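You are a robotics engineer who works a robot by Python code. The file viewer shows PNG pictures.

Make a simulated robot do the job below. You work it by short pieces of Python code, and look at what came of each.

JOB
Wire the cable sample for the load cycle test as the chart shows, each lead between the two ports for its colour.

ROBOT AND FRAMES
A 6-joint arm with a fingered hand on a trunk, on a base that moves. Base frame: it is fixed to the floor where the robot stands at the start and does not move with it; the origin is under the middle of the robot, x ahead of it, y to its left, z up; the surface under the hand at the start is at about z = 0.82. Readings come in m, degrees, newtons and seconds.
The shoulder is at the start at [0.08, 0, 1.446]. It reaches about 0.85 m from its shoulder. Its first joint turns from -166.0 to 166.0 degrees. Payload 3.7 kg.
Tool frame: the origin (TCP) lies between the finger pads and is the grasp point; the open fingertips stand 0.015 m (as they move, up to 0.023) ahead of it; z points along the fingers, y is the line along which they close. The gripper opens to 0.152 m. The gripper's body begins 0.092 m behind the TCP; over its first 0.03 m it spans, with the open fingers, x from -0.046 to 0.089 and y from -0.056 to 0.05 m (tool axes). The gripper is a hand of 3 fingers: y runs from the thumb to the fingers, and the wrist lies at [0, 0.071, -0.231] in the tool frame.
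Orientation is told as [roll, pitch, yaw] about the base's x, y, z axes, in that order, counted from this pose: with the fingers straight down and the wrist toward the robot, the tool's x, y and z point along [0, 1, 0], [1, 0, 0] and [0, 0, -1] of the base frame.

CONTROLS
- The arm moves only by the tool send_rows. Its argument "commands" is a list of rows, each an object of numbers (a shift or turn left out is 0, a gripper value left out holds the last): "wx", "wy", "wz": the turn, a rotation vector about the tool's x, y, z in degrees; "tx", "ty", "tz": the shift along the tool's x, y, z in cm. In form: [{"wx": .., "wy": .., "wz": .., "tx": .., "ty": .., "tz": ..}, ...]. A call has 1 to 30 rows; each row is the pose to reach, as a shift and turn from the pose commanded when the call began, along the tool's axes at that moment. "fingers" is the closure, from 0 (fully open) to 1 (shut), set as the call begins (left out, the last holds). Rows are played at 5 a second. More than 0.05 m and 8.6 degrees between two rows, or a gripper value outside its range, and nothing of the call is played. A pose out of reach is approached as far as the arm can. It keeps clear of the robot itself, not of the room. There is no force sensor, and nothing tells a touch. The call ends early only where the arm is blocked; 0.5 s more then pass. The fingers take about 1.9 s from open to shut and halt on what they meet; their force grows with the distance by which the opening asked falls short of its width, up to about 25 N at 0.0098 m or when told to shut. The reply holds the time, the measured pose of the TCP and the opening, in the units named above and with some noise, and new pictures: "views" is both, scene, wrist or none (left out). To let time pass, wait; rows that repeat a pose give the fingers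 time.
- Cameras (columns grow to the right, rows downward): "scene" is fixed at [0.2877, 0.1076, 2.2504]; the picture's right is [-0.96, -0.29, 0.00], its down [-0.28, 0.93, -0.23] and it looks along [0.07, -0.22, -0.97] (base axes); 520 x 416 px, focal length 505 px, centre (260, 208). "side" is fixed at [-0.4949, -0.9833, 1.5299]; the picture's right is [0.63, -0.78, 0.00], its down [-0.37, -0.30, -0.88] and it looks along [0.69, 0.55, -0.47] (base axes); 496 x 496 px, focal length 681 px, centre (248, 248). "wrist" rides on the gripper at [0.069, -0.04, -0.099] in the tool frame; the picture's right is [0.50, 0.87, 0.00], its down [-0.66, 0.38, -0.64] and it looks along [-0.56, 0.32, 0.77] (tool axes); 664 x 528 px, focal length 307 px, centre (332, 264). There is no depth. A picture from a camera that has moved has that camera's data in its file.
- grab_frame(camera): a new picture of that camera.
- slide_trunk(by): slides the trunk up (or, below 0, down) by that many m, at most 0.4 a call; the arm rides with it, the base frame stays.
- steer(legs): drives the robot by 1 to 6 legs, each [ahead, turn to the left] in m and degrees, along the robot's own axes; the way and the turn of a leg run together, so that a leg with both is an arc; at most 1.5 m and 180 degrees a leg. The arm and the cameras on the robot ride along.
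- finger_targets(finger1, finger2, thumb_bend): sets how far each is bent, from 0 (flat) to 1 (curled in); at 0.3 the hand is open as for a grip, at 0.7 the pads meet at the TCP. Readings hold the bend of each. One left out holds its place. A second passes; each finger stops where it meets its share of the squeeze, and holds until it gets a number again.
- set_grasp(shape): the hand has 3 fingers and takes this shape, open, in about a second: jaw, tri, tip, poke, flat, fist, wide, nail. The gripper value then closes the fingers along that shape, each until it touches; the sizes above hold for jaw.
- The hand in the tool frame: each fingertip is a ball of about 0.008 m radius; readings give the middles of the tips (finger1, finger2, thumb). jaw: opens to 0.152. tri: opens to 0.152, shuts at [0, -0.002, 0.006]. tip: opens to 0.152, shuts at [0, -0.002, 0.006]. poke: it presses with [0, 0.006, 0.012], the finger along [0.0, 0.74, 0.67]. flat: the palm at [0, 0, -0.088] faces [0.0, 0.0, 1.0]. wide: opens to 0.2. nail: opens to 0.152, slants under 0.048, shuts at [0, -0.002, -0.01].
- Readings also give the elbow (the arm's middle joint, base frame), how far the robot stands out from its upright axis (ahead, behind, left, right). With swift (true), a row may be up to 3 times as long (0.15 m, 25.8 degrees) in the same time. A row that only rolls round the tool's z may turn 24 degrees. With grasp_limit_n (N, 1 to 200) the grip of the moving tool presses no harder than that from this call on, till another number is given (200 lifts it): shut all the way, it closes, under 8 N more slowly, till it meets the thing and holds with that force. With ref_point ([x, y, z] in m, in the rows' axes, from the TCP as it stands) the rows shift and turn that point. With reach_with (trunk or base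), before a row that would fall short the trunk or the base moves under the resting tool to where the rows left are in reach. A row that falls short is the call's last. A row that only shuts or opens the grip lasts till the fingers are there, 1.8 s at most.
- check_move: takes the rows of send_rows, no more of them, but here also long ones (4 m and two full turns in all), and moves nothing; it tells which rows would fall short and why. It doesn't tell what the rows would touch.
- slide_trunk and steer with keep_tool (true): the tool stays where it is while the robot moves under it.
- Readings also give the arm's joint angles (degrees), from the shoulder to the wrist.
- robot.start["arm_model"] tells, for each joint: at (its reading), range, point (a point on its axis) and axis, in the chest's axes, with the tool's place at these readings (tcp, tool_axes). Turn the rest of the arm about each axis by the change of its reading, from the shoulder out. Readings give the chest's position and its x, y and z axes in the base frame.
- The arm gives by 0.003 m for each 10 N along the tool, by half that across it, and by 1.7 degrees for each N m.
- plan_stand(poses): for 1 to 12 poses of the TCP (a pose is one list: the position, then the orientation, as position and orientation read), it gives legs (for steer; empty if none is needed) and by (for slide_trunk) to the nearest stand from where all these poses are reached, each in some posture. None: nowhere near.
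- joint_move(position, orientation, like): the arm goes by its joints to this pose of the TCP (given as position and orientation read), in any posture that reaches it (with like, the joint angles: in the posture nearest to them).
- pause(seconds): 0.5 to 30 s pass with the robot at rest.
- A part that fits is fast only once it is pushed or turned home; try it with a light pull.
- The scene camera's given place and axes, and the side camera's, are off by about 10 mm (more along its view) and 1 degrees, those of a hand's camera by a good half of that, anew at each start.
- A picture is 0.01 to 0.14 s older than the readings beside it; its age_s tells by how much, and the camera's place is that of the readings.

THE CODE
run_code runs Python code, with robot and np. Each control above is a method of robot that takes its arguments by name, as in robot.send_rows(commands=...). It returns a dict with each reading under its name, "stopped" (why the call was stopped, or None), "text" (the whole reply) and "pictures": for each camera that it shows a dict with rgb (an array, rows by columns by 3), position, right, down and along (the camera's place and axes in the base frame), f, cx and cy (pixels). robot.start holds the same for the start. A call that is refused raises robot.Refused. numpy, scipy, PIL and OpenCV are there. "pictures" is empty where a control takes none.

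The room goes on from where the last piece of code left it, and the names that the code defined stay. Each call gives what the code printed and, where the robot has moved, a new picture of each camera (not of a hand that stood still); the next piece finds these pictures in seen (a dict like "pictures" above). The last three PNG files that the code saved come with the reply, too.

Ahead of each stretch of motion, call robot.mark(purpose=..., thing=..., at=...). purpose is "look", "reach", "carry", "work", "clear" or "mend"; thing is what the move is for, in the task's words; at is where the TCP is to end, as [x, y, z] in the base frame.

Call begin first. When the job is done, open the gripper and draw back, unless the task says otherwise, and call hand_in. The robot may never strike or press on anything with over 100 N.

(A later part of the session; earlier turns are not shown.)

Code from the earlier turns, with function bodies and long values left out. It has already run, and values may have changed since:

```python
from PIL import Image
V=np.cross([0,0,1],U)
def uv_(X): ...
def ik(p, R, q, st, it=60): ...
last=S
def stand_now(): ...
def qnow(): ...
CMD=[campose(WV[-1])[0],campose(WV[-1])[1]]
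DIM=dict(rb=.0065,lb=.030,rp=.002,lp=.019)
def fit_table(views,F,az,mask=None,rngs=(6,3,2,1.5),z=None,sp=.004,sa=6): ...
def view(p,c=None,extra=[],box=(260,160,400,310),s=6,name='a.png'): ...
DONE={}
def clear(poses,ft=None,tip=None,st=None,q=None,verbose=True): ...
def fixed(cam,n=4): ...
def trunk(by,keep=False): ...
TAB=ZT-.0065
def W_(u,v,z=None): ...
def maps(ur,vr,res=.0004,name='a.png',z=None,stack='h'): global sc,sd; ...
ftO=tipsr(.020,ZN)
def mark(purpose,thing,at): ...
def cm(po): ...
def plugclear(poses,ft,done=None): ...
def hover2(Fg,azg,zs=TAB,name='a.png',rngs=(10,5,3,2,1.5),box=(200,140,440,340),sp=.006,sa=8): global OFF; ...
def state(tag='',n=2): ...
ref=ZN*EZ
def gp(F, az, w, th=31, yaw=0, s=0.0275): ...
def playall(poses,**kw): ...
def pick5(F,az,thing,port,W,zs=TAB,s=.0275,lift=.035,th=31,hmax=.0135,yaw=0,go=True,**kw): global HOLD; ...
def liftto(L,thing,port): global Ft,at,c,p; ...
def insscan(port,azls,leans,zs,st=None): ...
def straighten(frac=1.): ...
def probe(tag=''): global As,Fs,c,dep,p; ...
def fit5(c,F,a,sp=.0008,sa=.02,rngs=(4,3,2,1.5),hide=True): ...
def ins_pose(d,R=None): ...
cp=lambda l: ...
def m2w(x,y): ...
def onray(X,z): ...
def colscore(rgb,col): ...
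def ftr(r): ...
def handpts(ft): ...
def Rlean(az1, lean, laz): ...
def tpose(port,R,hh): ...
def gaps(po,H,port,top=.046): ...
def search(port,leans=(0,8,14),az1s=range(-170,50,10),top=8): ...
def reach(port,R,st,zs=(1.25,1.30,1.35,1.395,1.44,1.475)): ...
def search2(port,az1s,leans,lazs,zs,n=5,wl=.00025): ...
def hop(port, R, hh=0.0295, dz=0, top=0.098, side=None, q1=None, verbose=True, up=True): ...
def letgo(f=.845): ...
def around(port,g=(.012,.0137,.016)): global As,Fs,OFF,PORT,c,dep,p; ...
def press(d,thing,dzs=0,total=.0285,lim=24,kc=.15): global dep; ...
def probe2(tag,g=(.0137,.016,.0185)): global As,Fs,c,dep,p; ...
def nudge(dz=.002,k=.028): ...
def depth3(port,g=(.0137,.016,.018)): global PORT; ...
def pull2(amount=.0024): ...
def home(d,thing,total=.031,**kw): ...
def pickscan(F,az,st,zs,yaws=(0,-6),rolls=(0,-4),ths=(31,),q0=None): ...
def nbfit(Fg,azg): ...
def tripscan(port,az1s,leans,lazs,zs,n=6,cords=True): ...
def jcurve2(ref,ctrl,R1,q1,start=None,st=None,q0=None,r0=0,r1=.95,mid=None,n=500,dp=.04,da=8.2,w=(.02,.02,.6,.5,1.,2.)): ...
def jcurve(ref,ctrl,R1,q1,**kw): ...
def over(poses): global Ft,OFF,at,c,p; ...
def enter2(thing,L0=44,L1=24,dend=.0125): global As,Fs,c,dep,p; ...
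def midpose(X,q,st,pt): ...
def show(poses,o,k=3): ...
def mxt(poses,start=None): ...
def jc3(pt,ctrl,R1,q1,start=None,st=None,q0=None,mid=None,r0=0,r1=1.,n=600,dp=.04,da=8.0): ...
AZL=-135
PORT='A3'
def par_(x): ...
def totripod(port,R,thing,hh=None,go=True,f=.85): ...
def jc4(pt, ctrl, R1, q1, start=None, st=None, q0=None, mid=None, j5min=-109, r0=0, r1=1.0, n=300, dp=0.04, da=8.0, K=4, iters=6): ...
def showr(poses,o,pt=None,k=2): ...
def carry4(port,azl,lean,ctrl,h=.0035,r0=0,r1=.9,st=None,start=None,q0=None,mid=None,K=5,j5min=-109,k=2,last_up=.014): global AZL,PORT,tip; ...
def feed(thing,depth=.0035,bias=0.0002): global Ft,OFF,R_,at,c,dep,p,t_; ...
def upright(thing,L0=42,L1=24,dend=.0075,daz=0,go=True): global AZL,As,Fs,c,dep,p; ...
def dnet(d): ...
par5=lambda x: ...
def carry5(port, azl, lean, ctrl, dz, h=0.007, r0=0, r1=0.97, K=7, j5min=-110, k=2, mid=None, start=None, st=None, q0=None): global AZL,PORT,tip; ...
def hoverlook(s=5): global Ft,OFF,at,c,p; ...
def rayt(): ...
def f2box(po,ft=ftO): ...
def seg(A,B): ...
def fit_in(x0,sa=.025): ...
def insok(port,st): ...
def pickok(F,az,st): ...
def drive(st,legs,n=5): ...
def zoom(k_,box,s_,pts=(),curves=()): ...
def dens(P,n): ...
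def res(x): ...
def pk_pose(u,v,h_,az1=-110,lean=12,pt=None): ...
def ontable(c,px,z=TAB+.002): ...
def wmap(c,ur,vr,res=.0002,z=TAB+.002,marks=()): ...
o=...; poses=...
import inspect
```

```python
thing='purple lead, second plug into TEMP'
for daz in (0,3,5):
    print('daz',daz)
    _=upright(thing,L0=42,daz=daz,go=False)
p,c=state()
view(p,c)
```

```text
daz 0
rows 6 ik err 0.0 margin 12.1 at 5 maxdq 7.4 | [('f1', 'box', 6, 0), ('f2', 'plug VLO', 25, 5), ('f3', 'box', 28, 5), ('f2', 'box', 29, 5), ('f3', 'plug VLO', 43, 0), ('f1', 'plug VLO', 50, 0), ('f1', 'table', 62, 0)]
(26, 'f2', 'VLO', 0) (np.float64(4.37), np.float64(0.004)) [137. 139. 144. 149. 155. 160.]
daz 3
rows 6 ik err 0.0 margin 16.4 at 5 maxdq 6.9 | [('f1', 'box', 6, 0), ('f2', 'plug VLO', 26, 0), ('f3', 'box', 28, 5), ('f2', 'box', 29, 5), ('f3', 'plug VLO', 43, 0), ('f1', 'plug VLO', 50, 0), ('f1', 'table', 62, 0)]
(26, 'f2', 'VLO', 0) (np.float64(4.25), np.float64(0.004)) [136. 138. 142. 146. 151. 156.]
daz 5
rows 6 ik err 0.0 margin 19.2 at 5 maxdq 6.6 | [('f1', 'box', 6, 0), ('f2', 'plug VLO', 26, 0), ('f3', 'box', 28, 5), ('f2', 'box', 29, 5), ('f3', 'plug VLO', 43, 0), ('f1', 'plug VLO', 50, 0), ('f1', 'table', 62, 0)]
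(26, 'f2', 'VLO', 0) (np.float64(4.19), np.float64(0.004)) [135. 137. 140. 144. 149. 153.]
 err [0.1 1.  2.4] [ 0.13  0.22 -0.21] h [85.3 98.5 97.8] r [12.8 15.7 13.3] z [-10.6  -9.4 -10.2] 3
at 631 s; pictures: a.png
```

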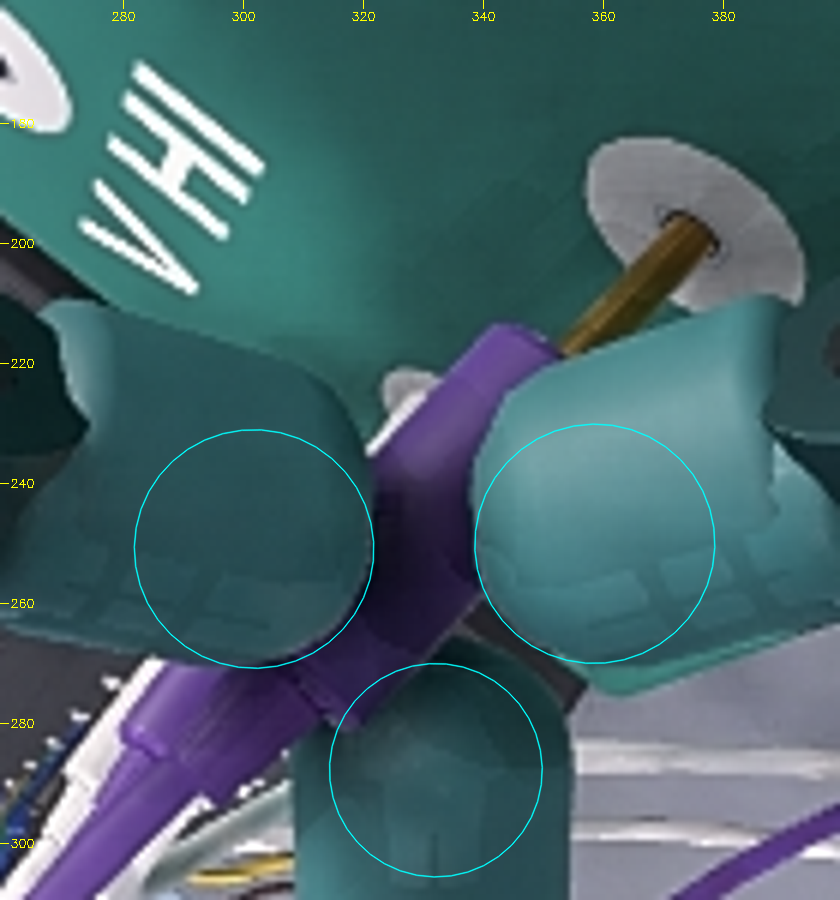

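```python
tripscan('TEMP',[-145,-140,-135,-130,-125,-120],[0,3,6],[-130,-160,-100],(1.34,1.387,1.42),n=8,cords=False)
upright(thing,L0=42,daz=4)
view(p,c)
```

```text
TEMP (1.34, 1.387, 1.42)
   7.0 (-145, 0, 0, 11, 'VLO', 301, 'A2', 196) [2, 3, 4]
   7.0 (-140, 0, 0, 15, 'VLO', 305, 'A2', 191) [7, 9, 11]
   7.0 (-135, 0, 0, 19, 'VLO', 309, 'A2', 187) [13, 15, 17]
   7.0 (-130, 0, 0, 22, 'VLO', 314, 'A2', 182) [18, 21, 18]
   7.0 (-125, 0, 0, 26, 'VLO', 318, 'A2', 178) [23, 26, 15]
   7.0 (-120, 0, 0, 29, 'VLO', 316, 'A2', 175) [28, 27, 12]
   6.1 (-145, 3, -130, 11, 'VLO', 303, 'A2', 198) [2, 4, 5]
   6.1 (-145, 3, -160, 12, 'VLO', 302, 'A2', 198) [2, 4, 5]
rows 6 ik err 0.0 margin 17.8 at 5 maxdq 6.7 | [('f1', 'box', 6, 0), ('f2', 'plug VLO', 26, 0), ('f3', 'box', 28, 5), ('f2', 'box', 29, 5), ('f3', 'plug VLO', 43, 0), ('f1', 'plug VLO', 50, 0), ('f1', 'table', 62, 0)]
(26, 'f2', 'VLO', 0) (np.float64(4.22), np.float64(0.004)) [136. 137. 141. 145. 150. 154.]
in err [0.8 1.  2.5] [-0.01 -0.24 -0.07] h [87.6 94.7 93.7] r [11.  15.7 14.8] z [-10.8  -9.4 -10.3] 6
DEPTH 6.4 front,rear [(6.3, 10), (7.2, 6)] | phi 23.7 yaw -3.7 s 26.1 d 2.3 lat 0.5
tilt [0.5 0.1]
at 632 s; pictures: scene, wrist, side, a.png
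```

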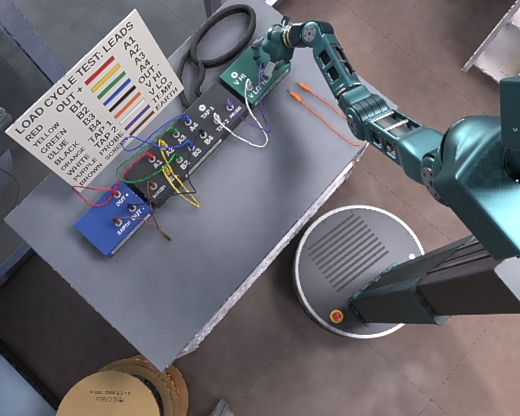

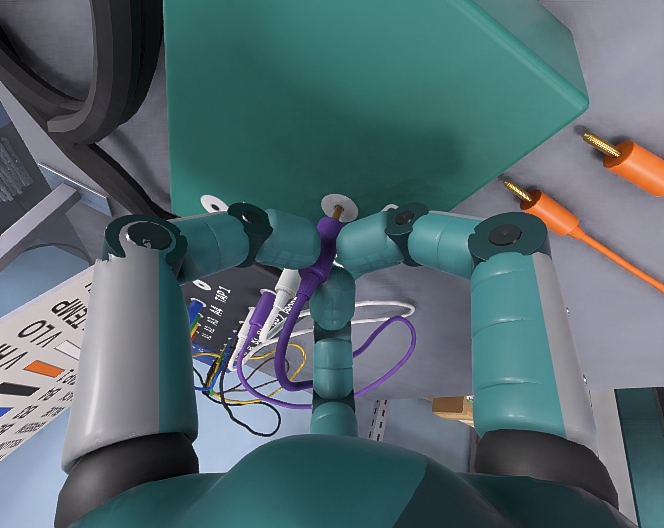

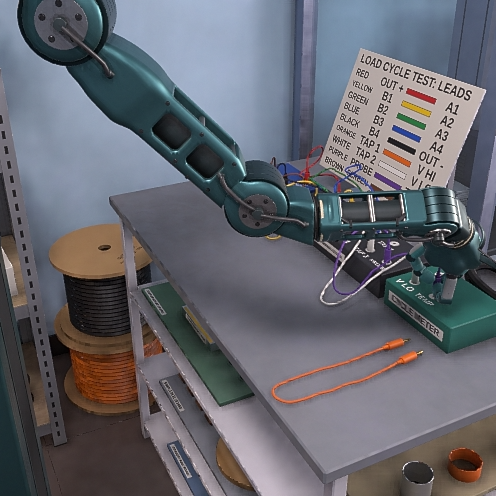

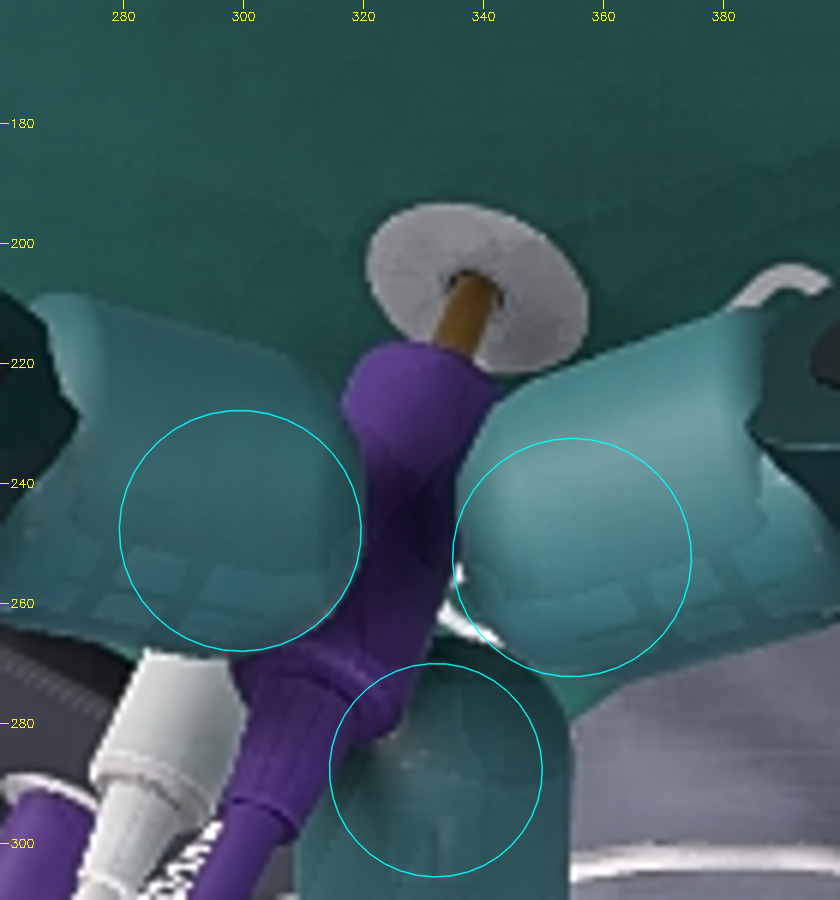

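```python
for Rr in [(-135,0,0),(-135,3,-135),(-132,3,-135)]:
    print(Rr); totripod('TEMP',Rlean(*Rr),thing,go=False)
```

```text
(-135, 0, 0)
margin 18.3 j3 55.0 plugs [(27, 'VLO'), (26, 'VLO'), (24, 'VLO'), (22, 'VLO'), (20, 'VLO'), (20, 'VLO')] chart 189 own [2.4 2.7 3.  3.7 4.9 5.6]
(-135, 3, -135)
margin 18.8 j3 55.0 plugs [(27, 'VLO'), (26, 'VLO'), (25, 'VLO'), (23, 'VLO'), (21, 'VLO'), (20, 'VLO')] chart 191 own [2.4 2.7 3.  3.7 4.9 5.5]
(-132, 3, -135)
margin 18.9 j3 55.0 plugs [(27, 'VLO'), (27, 'VLO'), (25, 'VLO'), (24, 'VLO'), (23, 'VLO'), (22, 'VLO')] chart 188 own [2.4 2.8 2.9 3.6 4.9 5.5]
at 632 s; pictures: none, as the robot has not moved
```

```python
d=totripod('TEMP',Rlean(-135,3,-135),thing); print(d,dnet(d))
```

```text
margin 18.8 j3 55.0 plugs [(27, 'VLO'), (26, 'VLO'), (25, 'VLO'), (23, 'VLO'), (21, 'VLO'), (20, 'VLO')] chart 191 own [2.4 2.7 3.  3.7 4.9 5.5]
around err [0.1 0.  2.2] [-0.26  0.1  -0.2 ] h [92.3 93.1 93.3] r [17.7 20.5 19.5] z [-10.4  -9.8 -10. ] 5
depth 6.1 tilt [ 0.4 -4.9] n 56 shift [-0.3  4.3] s 24.4 [('TAP2', 14), ('PROBE', 38), ('VHI', 17), ('VLO', 46), ('TEMP', 47)]
[-0.0003  0.0043  0.    ] [-0.0001  0.0018  0.    ]
at 635 s; pictures: scene, wrist, side, a.png
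```

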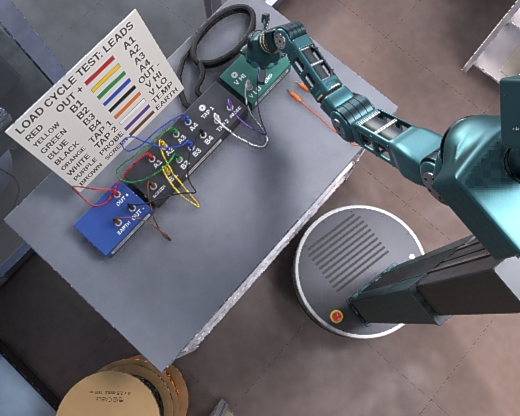

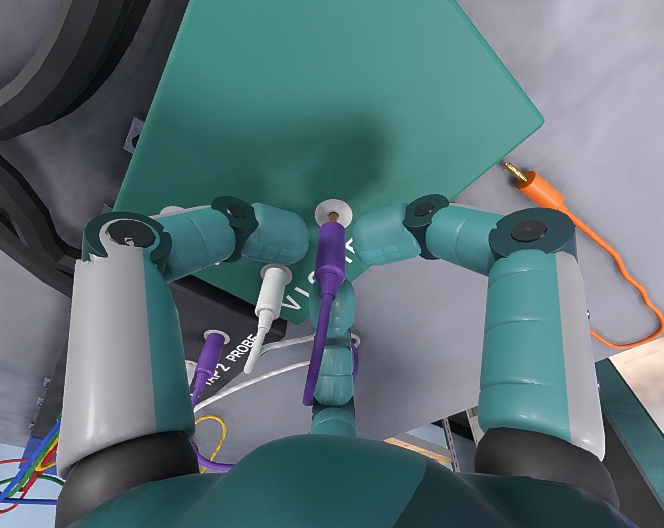

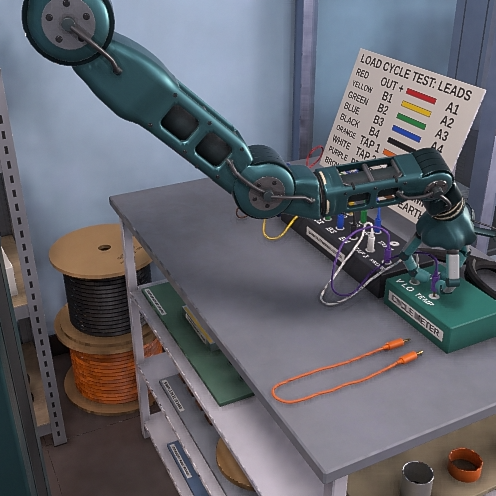

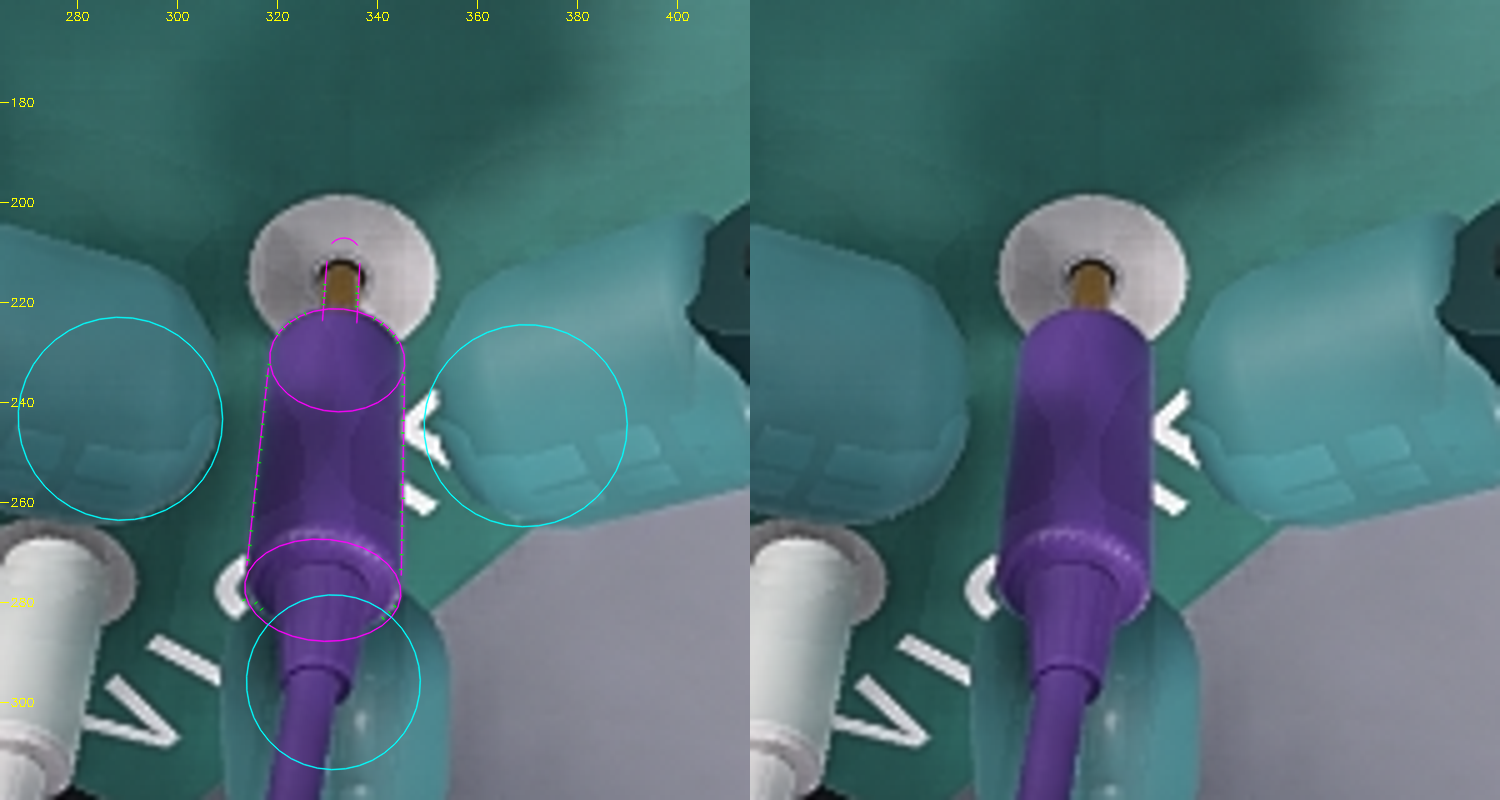

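```python
ok=home(dnet(d),thing,total=.031); print(ok)
if ok: DONE['TEMP']='purple'
```

```text
press hand z 888.7 lag [ 0.8 -0.7 10.6] depth 18.1 tilt [0.3 1.2] s [20.9 21.9 23.8] dist [12.3 13.4 11.5] 19
hand sank 14.4
pull hand z 889.7 lag [ 0.7 -0.3 -2.4] depth 18.3 tilt [-0.7  0.2] s [21.9 23.4 23.3] dist [12.6 12.7 11.8] 21
hand rose 0.9
free hand z 889.1 lag [-0.1  1.4 -0.5] depth 18.0 tilt [0.4 0.1] s [21.7 23.1 22.4] dist [19.6 24.1 19.1] 48
('TEMP', 18.0, [(17.7, 8), (18.3, 6)])
True
at 639 s; pictures: scene, wrist, side, a.png
```

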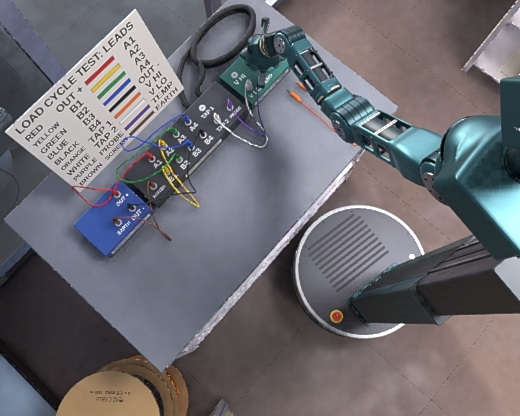

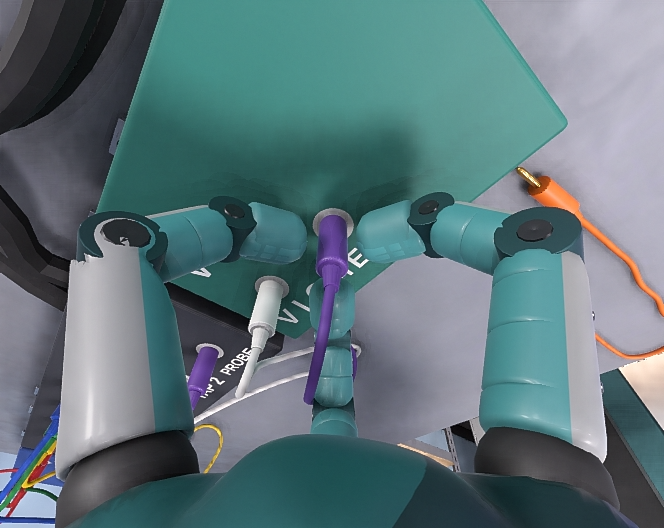

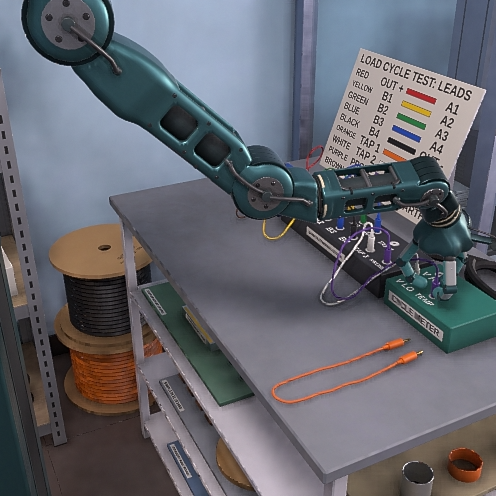

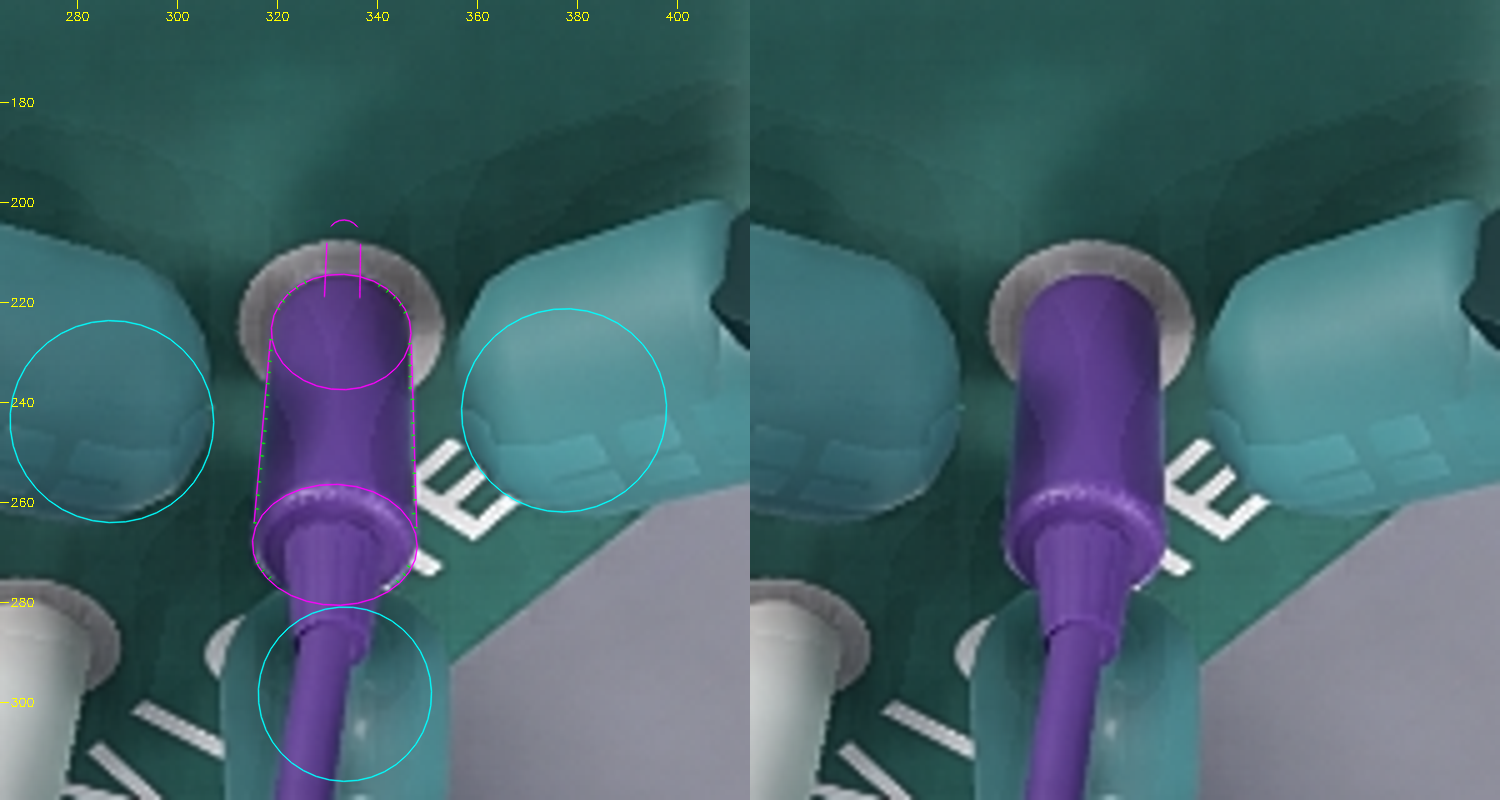

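```python
sd=fixed('side',4); sc=fixed('scene',4)
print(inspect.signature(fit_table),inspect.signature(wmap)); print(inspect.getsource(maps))
OR=[]
for Fu,az in (((.437,-.092),-24),((.477,-.095),-18)):
    F0=W_(Fu[0],Fu[1],TAB+.0065)
    F_,a_,s_,E_=fit_table([sc,sd],F0,az)
    print(uv_(F_),F_,a_,[len(e) for e in E_]); OR.append((F_,a_))
m1=wmap(sd,(.15,.6),(-.42,.12),res=.0006,z=TAB+.004); m2=wmap(sc,(.15,.6),(-.42,.12),res=.0006,z=TAB+.004)
Image.fromarray(np.hstack([np.array(m1),np.array(m2)])).save('a.png')
st=stand_now(); print(st)
for F_,a_ in OR: pickscan(F_,a_,st,(1.30,1.34,1.37,1.387,1.42,1.46))
```

```text
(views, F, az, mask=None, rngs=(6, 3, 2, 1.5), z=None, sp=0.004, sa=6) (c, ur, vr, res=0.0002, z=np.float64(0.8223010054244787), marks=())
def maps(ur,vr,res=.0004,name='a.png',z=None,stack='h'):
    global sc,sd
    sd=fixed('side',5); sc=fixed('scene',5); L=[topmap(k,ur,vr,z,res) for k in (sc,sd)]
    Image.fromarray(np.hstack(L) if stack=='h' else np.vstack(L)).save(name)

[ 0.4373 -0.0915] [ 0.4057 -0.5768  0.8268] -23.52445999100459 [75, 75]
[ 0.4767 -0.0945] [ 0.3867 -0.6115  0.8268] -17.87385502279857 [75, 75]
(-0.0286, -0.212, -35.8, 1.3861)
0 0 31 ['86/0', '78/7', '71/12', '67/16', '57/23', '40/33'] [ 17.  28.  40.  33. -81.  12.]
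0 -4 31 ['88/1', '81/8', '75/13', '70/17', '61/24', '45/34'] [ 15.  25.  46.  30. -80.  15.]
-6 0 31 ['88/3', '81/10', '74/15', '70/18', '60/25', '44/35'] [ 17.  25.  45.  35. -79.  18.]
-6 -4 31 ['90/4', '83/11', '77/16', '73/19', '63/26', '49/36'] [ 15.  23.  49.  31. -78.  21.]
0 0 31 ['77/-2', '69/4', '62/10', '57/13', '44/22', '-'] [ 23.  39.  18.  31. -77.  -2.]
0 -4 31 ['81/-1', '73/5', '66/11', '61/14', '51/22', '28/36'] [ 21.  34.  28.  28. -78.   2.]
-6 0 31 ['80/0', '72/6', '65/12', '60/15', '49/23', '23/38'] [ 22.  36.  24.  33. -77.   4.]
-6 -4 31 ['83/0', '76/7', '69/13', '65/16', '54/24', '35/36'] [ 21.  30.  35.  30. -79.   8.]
at 639 s; pictures: a.png
```

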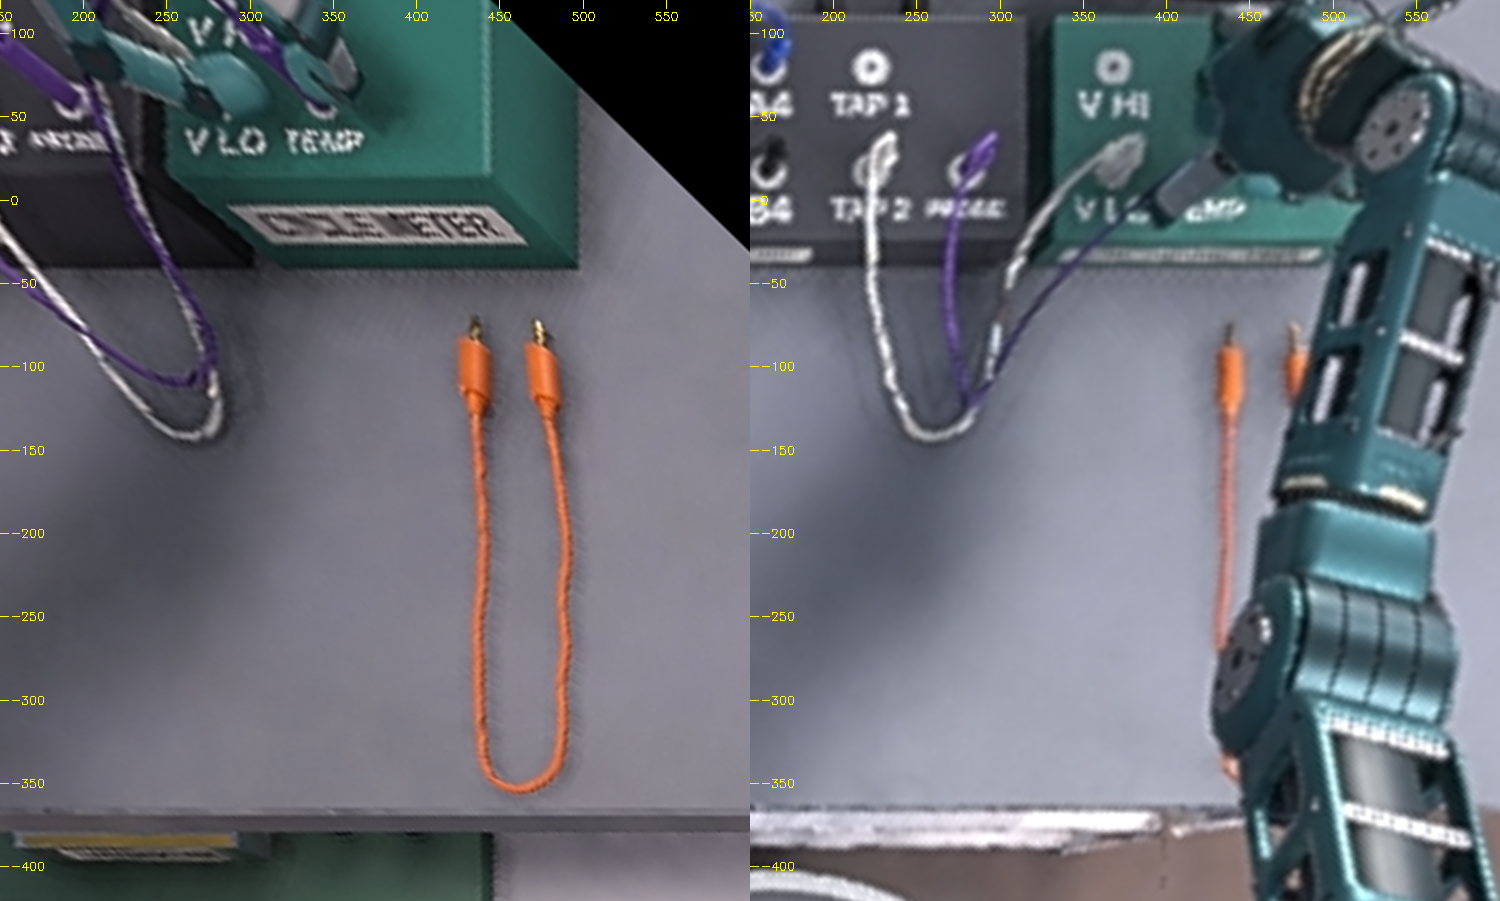

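```python
Fg,azg=OR[0]
g=cm(gp(Fg,azg,(31,8,9,2)))
t0=CMD[0]+CMD[1]@ref; t1=g[0]+g[1]@ref
q1=ik(*g,np.array([17,28,60,30,-100,15.]),st)[0]; print(q1,qnow())
print(uv_(t0),t0[2],uv_(t1),t1[2])
ctrl=[t0+[0,0,.04],t0+[0,0,.08]-V*.008,W_(.42,-.06,.985),W_(.438,-.115,.93),t1+[0,0,.03],t1]
poses=jc4(ref,ctrl,g[1],q1,r0=.18,r1=.95,K=9,iters=12,j5min=-110)
o,b=clear(poses,ft=ftO); print(mxt(poses)); showr(poses,o)
Wg=[(23.8,7.5,8),(20,5.5,7),(15.5,2.8,4.5),(12.3,1,2.5),(10.7,0,1.5)]
pp_=[cm(gp(Fg,azg,w,s=.027)) for w in Wg]; o2_,b=clear(pp_,ft=ftO,q=q1); print(o2_[:,:6].round(0))
```

```text
[  20.1576   23.292    66.1365   41.1841 -104.8552   24.0559] [  3.3  38.5  53.7  20.8 -55.6 151.4]
[ 0.4041 -0.001 ] 0.898005354071559 [ 0.4304 -0.1126] 0.8542279738993476
rows 18 ik err 0.0 margin 6.6 at 15 maxdq 11.7 | [('f3', 'plug TEMP', 6, 0), ('f1', 'plug TEMP', 6, 0), ('f2', 'plug TEMP', 8, 0), ('f2', 'table', 12, 17), ('f3', 'table', 21, 17), ('f2', 'plug VLO', 22, 0), ('f1', 'box', 28, 17)]
(np.float64(7.92), np.float64(0.039))
[ 0.404 -0.001] 0.918 [  3.  38.  60.  20. -61. 153.] tilt 3.0
[ 0.406 -0.013] 0.967 [  3.  38.  71.  20. -74. 150.] tilt 1.0
[ 0.411 -0.029] 0.978 [  3.  37.  75.  21. -83. 136.] tilt 7.0
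[ 0.417 -0.049] 0.978 [  4.  35.  80.  25. -92. 122.] tilt 11.0
[ 0.424 -0.071] 0.969 [  6.  31.  85.  29. -98. 107.] tilt 13.0
[ 0.43  -0.091] 0.95 [   9.   27.   88.   34. -103.   90.] tilt 16.0
[ 0.433 -0.105] 0.927 [  13.   23.   87.   38. -107.   71.] tilt 19.0
[ 0.433 -0.112] 0.901 [  17.   22.   82.   41. -108.   50.] tilt 25.0
[ 0.431 -0.113] 0.872 [  20.   23.   71.   42. -108.   28.] tilt 32.0
rows 5 ik err 0.0 margin 12.0 at 0 maxdq 2.1 | [('f2', 'table', -4, 4), ('f3', 'table', -2, 4), ('f1', 'table', 15, 4), ('f1', 'box', 25, 4), ('palm', 'table', 55, 4), ('f1', 'plug TEMP', 65, 0), ('f2', 'box', 69, 4)]
[[  20.   24.   64.   40. -103.   23.]
 [  19.   23.   64.   39. -102.   23.]
 [  19.   23.   65.   37. -101.   23.]
 [  18.   22.   66.   35. -100.   23.]
 [  18.   22.   66.   35.  -99.   23.]]
at 639 s; pictures: none, as the robot has not moved
```

```python
thing='orange lead, first plug'
mark('reach',thing,poses[-1][0]); r=playall(poses)
F,az,p,c=hover2(Fg,azg,rngs=(14,10,5,3,2,1.5)); nbfit(*OR[1])
```

```text
hover err [-0.5 -0.2  2. ] [-0.02 -0.12  0.04] h [45.  27.  32.6] r [19.3 20.6 19.9] z [-9.7 -9.3 -9.7] 1
plug [ 0.4059 -0.577   0.8268] [ 0.4374 -0.0912] -23.4 n 59 good 45 moved [ 0.2 -0.2  0. ]
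neighbour [ 0.4774 -0.0943] -18.2 66 60 lat -40.0 ahead -3.7
at 643 s; pictures: scene, wrist, side, a.png
```

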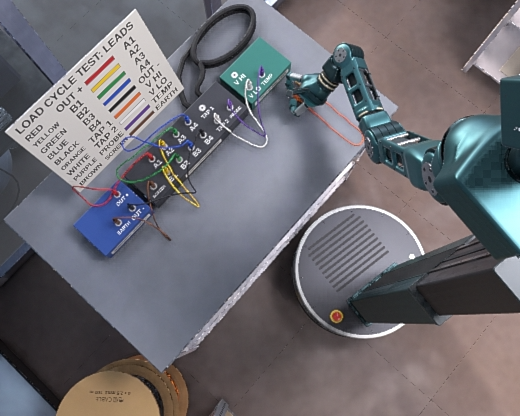

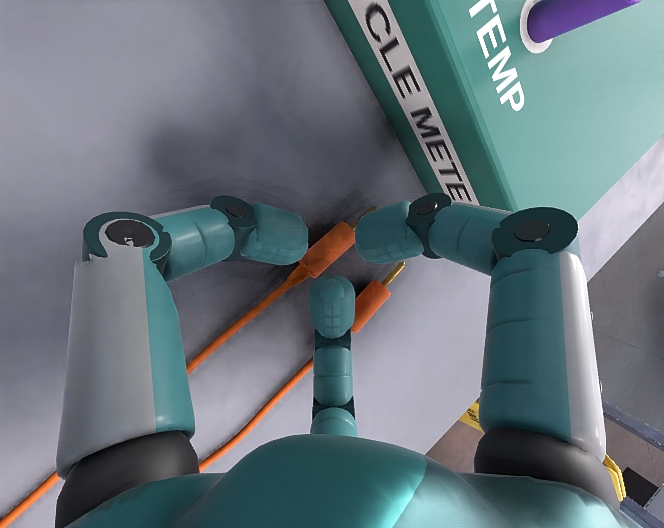

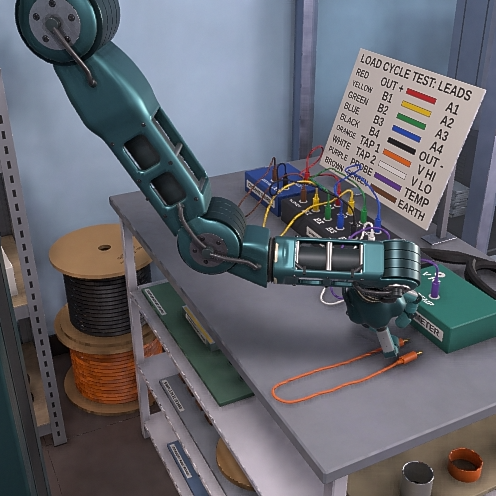

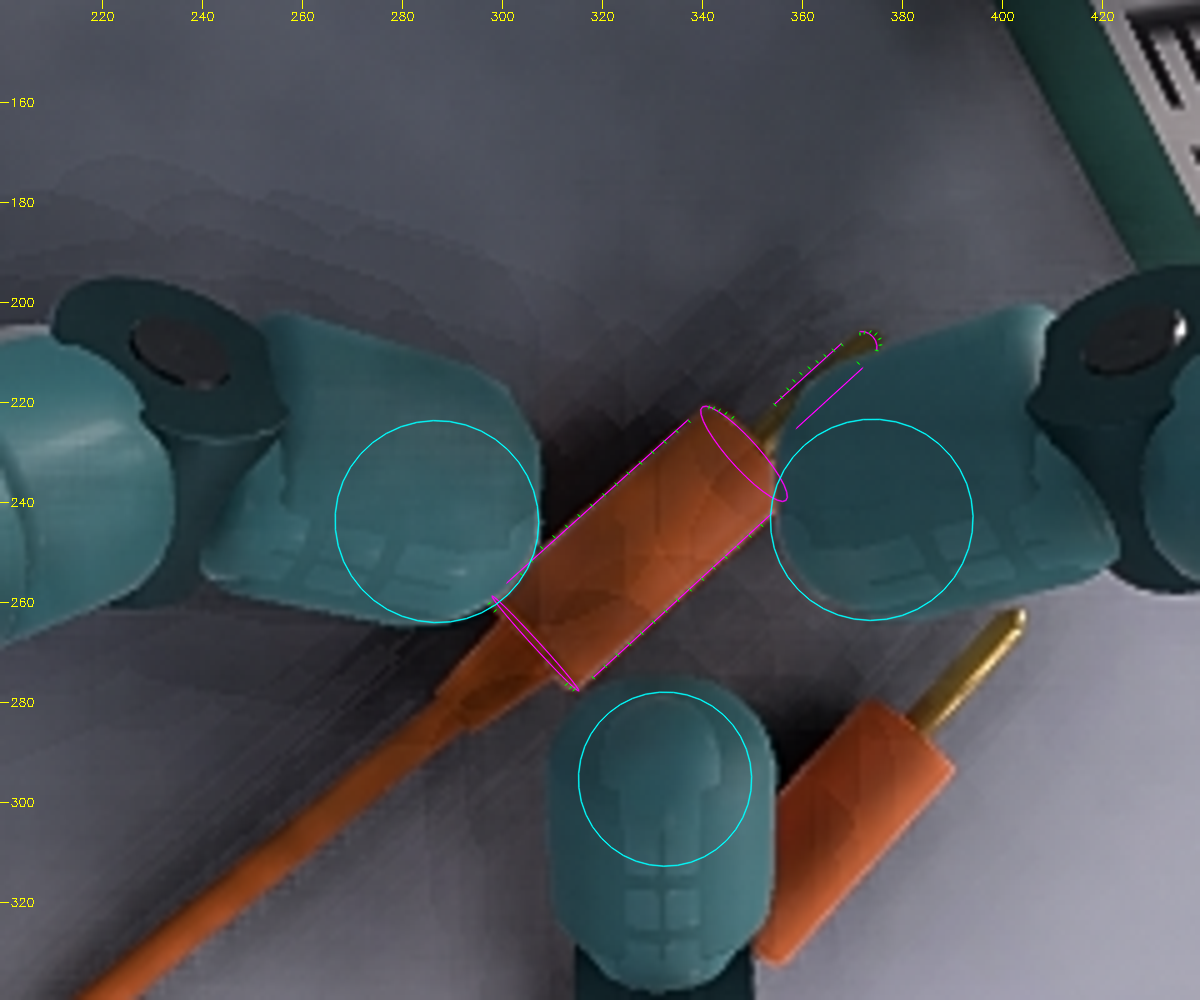

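```python
Ft,at=pick5(F,az,thing,'TAP1',Wg,lift=.03,s=.027)
```

```text
rows 5 ik err 0.0 margin 12.0 at 0 maxdq 2.1 | [('f2', 'table', -5, 4), ('f3', 'table', -3, 4), ('f1', 'table', 14, 4), ('f1', 'box', 25, 4), ('palm', 'table', 55, 4), ('f1', 'plug TEMP', 64, 0), ('f2', 'box', 68, 4)]
down err [-0.4 -0.3  2.3] [-0.02 -0.01  0.08] h [25.3  9.9 10.5] r [19.3 19.9 19.9] z [-9.7 -9.7 -9.7] 1
down phi 59.0 yaw 1.3 s 27.0 d 4.0 lat -2.8 61
shift -0.5 2.9
shut err [ 0.3 -1.8  2.4] [-0.24  0.06  0.17] h [21.8  9.8 11. ] r [11.7 14.6 14. ] z [-12.3 -10.3 -10.7] 1
shut phi 59.0 yaw 0.4 s 24.8 d 4.1 lat -0.8
lift err [0.1 0.2 1.7] [0.12 0.02 0.11] h [51.  39.4 40.6] r [12.1 14.5 14.7] z [-12.  -10.2 -11.2] 1
hand F [11.7 -1.5  6. ] tip [27.7 -2.2 15.6] n 51 good 45
lift phi 58.9 yaw -2.1 s 24.8 d 4.5 lat -0.7
at 648 s; pictures: scene, wrist, side, a.png
```

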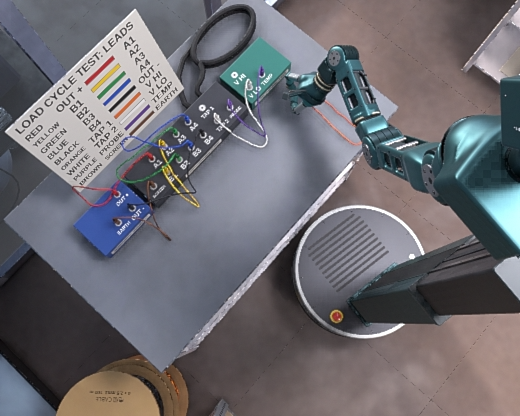

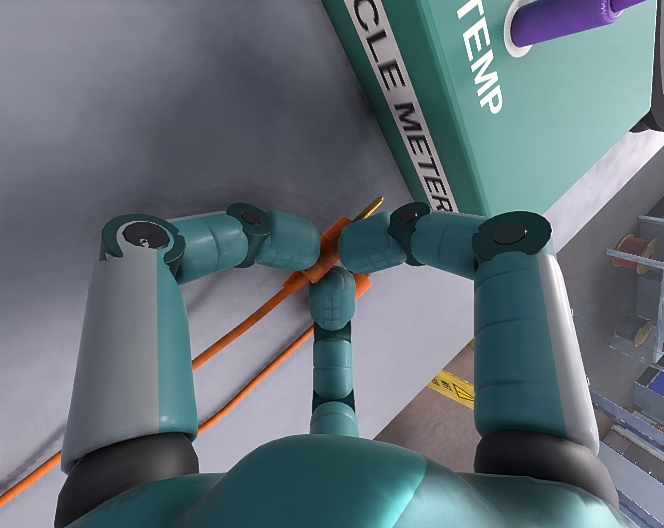

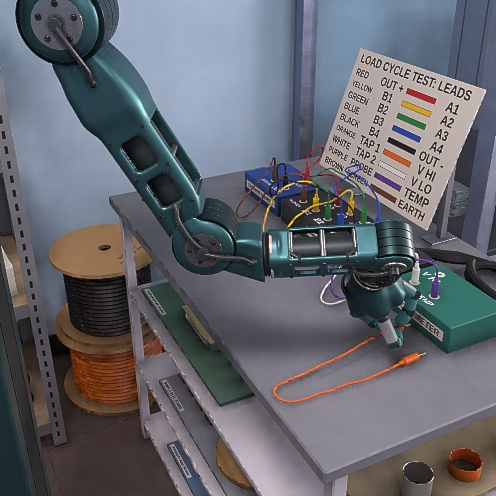

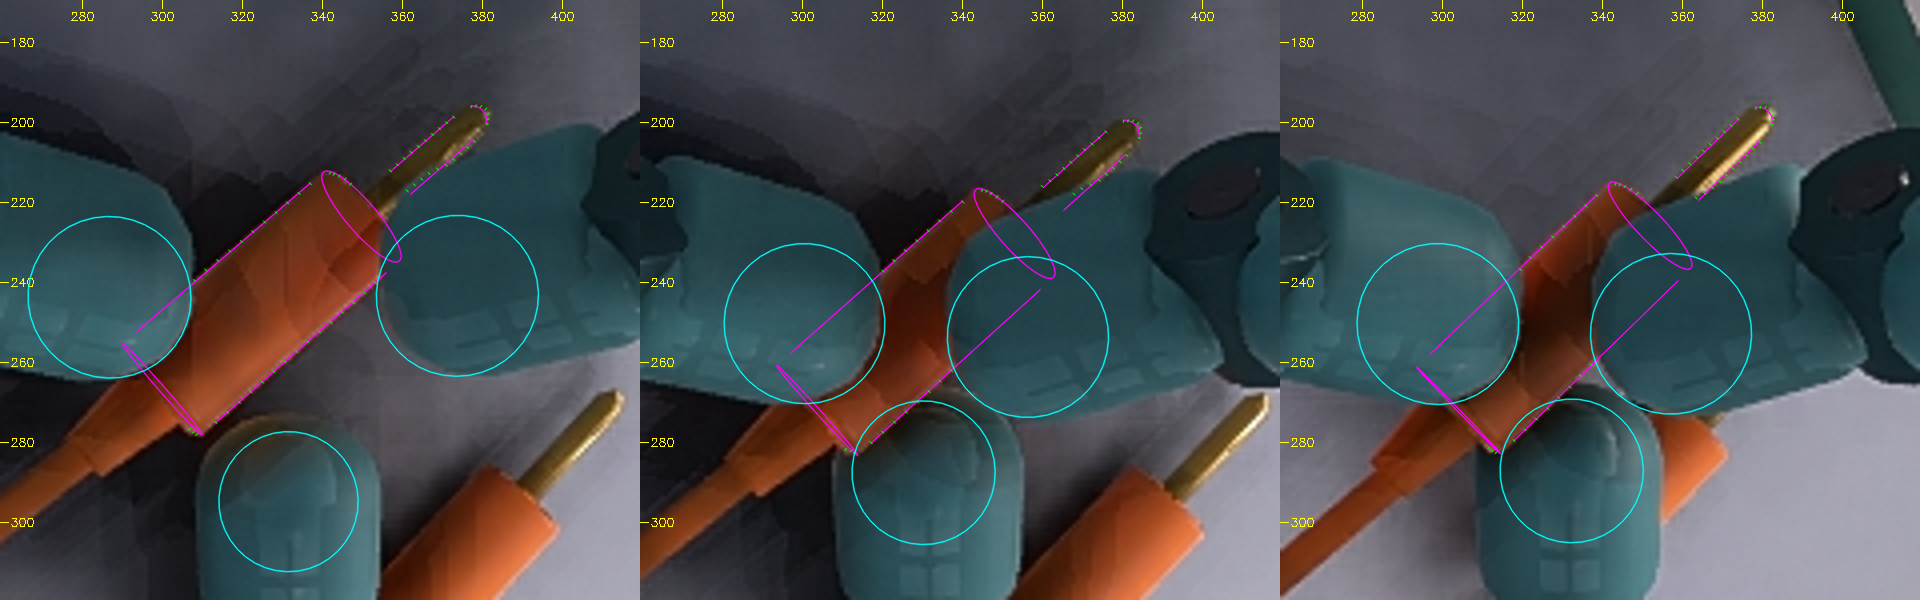

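```python
insscan('TAP1',[-110,-115,-120,-125,-130,-135,-140],[42],(1.26,1.30,1.34,1.387))
tripscan('TAP1',[-150,-145,-140,-135,-130,-125,-120,-115,-110,-105],[0,3,6,9],[-70,-100,-130,-160,170],(1.26,1.30,1.34,1.387),n=12,cords=False)
```

```text
1.26 42 -110: XX j3 19 j6 149 pl 9 f2 ch 27 | -115: ok j3 36 j6 156 pl 10 f2 ch 27 | -120: ok j3 47 j6 163 pl 12 f2 ch 28 | -125: ok j3 55 j6 169 pl 14 f2 ch 30 | -130: ok j3 62 j6 176 pl 17 f2 ch 32 | -135: ok j3 67 j6 182 pl 11 f1 ch 35 | -140: ok j3 71 j6 189 pl 4 f1 ch 38
1.3 42 -110: XX j3 -5 j6 123 pl 9 f2 ch 27 | -115: XX j3 21 j6 149 pl 10 f2 ch 27 | -120: ok j3 35 j6 157 pl 12 f2 ch 28 | -125: ok j3 46 j6 165 pl 14 f2 ch 30 | -130: ok j3 53 j6 172 pl 17 f2 ch 32 | -135: ok j3 60 j6 179 pl 11 f1 ch 35 | -140: ok j3 65 j6 186 pl 4 f1 ch 38
1.34 42 -110: XX j3 0 j6 134 pl 9 f2 ch 27 | -115: XX j3 0 j6 128 pl 10 f2 ch 27 | -120: XX j3 22 j6 149 pl 12 f2 ch 28 | -125: ok j3 30 j6 158 pl 14 f2 ch 30 | -130: ok j3 42 j6 166 pl 17 f2 ch 32 | -135: ok j3 49 j6 175 pl 11 f1 ch 35 | -140: ok j3 55 j6 183 pl 4 f1 ch 38
1.387 42 -110: XX j3 22 j6 132 pl 9 f2 ch 27 | -115: XX j3 -1 j6 137 pl 10 f2 ch 27 | -120: XX j3 6 j6 139 pl 12 f2 ch 28 | -125: XX j3 0 j6 134 pl 14 f2 ch 30 | -130: XX j3 -9 j6 120 pl 17 f2 ch 32 | -135: ok j3 28 j6 166 pl 11 f1 ch 35 | -140: ok j3 39 j6 177 pl 4 f1 ch 38
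TAP1 (1.26, 1.3, 1.34, 1.387)
   7.0 (-125, 0, 0, 11, 'B4', 115, 'A2', 18) [3, 4, 5, -99]
   7.0 (-120, 0, 0, 13, 'B4', 120, 'A2', 20) [8, 10, 6, -99]
   7.0 (-115, 0, 0, 16, 'TAP2', 126, 'A2', 22) [14, 15, 0, -99]
   7.0 (-110, 0, 0, 11, 'TAP2', 122, 'A2', 24) [19, 18, -99, -99]
   6.8 (-105, 0, 0, 7, 'TAP2', 117, 'A2', 16) [24, 15, -99, -99]
   6.1 (-125, 3, -70, 14, 'B4', 116, 'A2', 16) [3, 4, -99, -99]
   6.1 (-125, 3, -100, 14, 'B4', 117, 'A2', 18) [3, 4, 5, -99]
   6.1 (-125, 3, -130, 13, 'B4', 117, 'A2', 19) [3, 4, 6, -99]
   6.1 (-125, 3, -160, 11, 'B4', 117, 'A2', 20) [3, 4, 6, -99]
   6.1 (-125, 3, 170, 10, 'B4', 116, 'A2', 21) [3, 4, 5, -99]
   6.1 (-120, 3, -70, 16, 'B4', 121, 'A2', 18) [8, 10, -99, -99]
   6.1 (-120, 3, -100, 16, 'B4', 122, 'A2', 20) [8, 10, 0, -99]
at 648 s; pictures: none, as the robot has not moved
```

```python
OFF=np.array([.0007,.001,.002]); st=stand_now(); dz=1.30-st[3]; print(st,dz)
tip=Ft+at*DIM['lp']; x0=CMD[0]+CMD[1]@tip; print(uv_(x0),x0[2])
ctrl=[x0+[0,0,.04]-V*.008,W_(.415,-.085,.955),W_(.35,-.055,.995),W_(.27,.01,1.0),W_(.222,.05,.985)]
poses,o=carry5('TAP1',-127,42,ctrl,dz,K=9)
```

```text
(-0.0286, -0.212, -35.8, 1.386) -0.08599999999999985
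[ 0.4324 -0.072 ] 0.8540477922436823
rows 18 ik err 0.0 margin 5.6 at 2 maxdq 13.1 | [('tip', 'box', 33, 0), ('f1', 'box', 42, 0), ('f2', 'table', 43, 0), ('f3', 'table', 45, 0), ('tip', 'table', 48, 0), ('f1', 'table', 57, 0), ('f3', 'chart', 66, 17)]
(np.float64(7.66), np.float64(0.029)) (66, 'f1', 'PROBE', 17) down (24, 'f1', 'PROBE', 7)
[ 0.432 -0.075] 0.869 plug az -25.0 el -1.0 [  17.   20.   79.   37. -107.   34.]
[ 0.422 -0.08 ] 0.919 plug az -39.0 el -5.0 [  14.   18.   94.   41. -109.   59.]
[ 0.402 -0.077] 0.954 plug az -52.0 el -10.0 [  10.   20.  101.   44. -107.   83.]
[ 0.375 -0.065] 0.977 plug az -64.0 el -17.0 [   5.   23.  102.   44. -102.  103.]
[ 0.342 -0.046] 0.991 plug az -75.0 el -26.0 [  1.  27.  98.  44. -95. 120.]
[ 0.308 -0.02 ] 0.996 plug az -85.0 el -36.0 [ -2.  31.  91.  43. -87. 134.]
[0.274 0.007] 0.996 plug az -95.0 el -48.0 [ -4.  35.  82.  44. -76. 146.]
[0.242 0.033] 0.989 plug az -107.0 el -60.0 [ -5.  39.  71.  47. -66. 154.]
[0.218 0.054] 0.975 plug az -126.0 el -72.0 [ -4.  42.  57.  55. -55. 158.]
at 648 s; pictures: none, as the robot has not moved
```

```python
thing='orange lead, first plug into TAP1'
mark('carry',thing,poses[-1][0]+[0,0,dz]); r=playall(poses); r=trunk(dz); hoverlook()
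```

```text
over err [0.9 0.2 2.8] [-0.2   0.07 -0.06] h [ 94.1 106.4 106. ] r [12.3 14.5 15.8] z [-11.4 -10.2 -10.2] 4
hand F [11.6 -2.6  7.3] tip [27.3 -4.1 17.3] n 51 good 46
tip-hole mm [ 2.5 -1.   6.7] axis [-0.139 -0.232 -0.963] [('B4', 20), ('PROBE', 37), ('A4', 20), ('TAP1', 60)] [0.2 0.1 0.1]
phi 57.3 yaw -4.5 s 25.5 d 4.5 lat -0.1
at 653 s; pictures: scene, wrist, side, a.png
```

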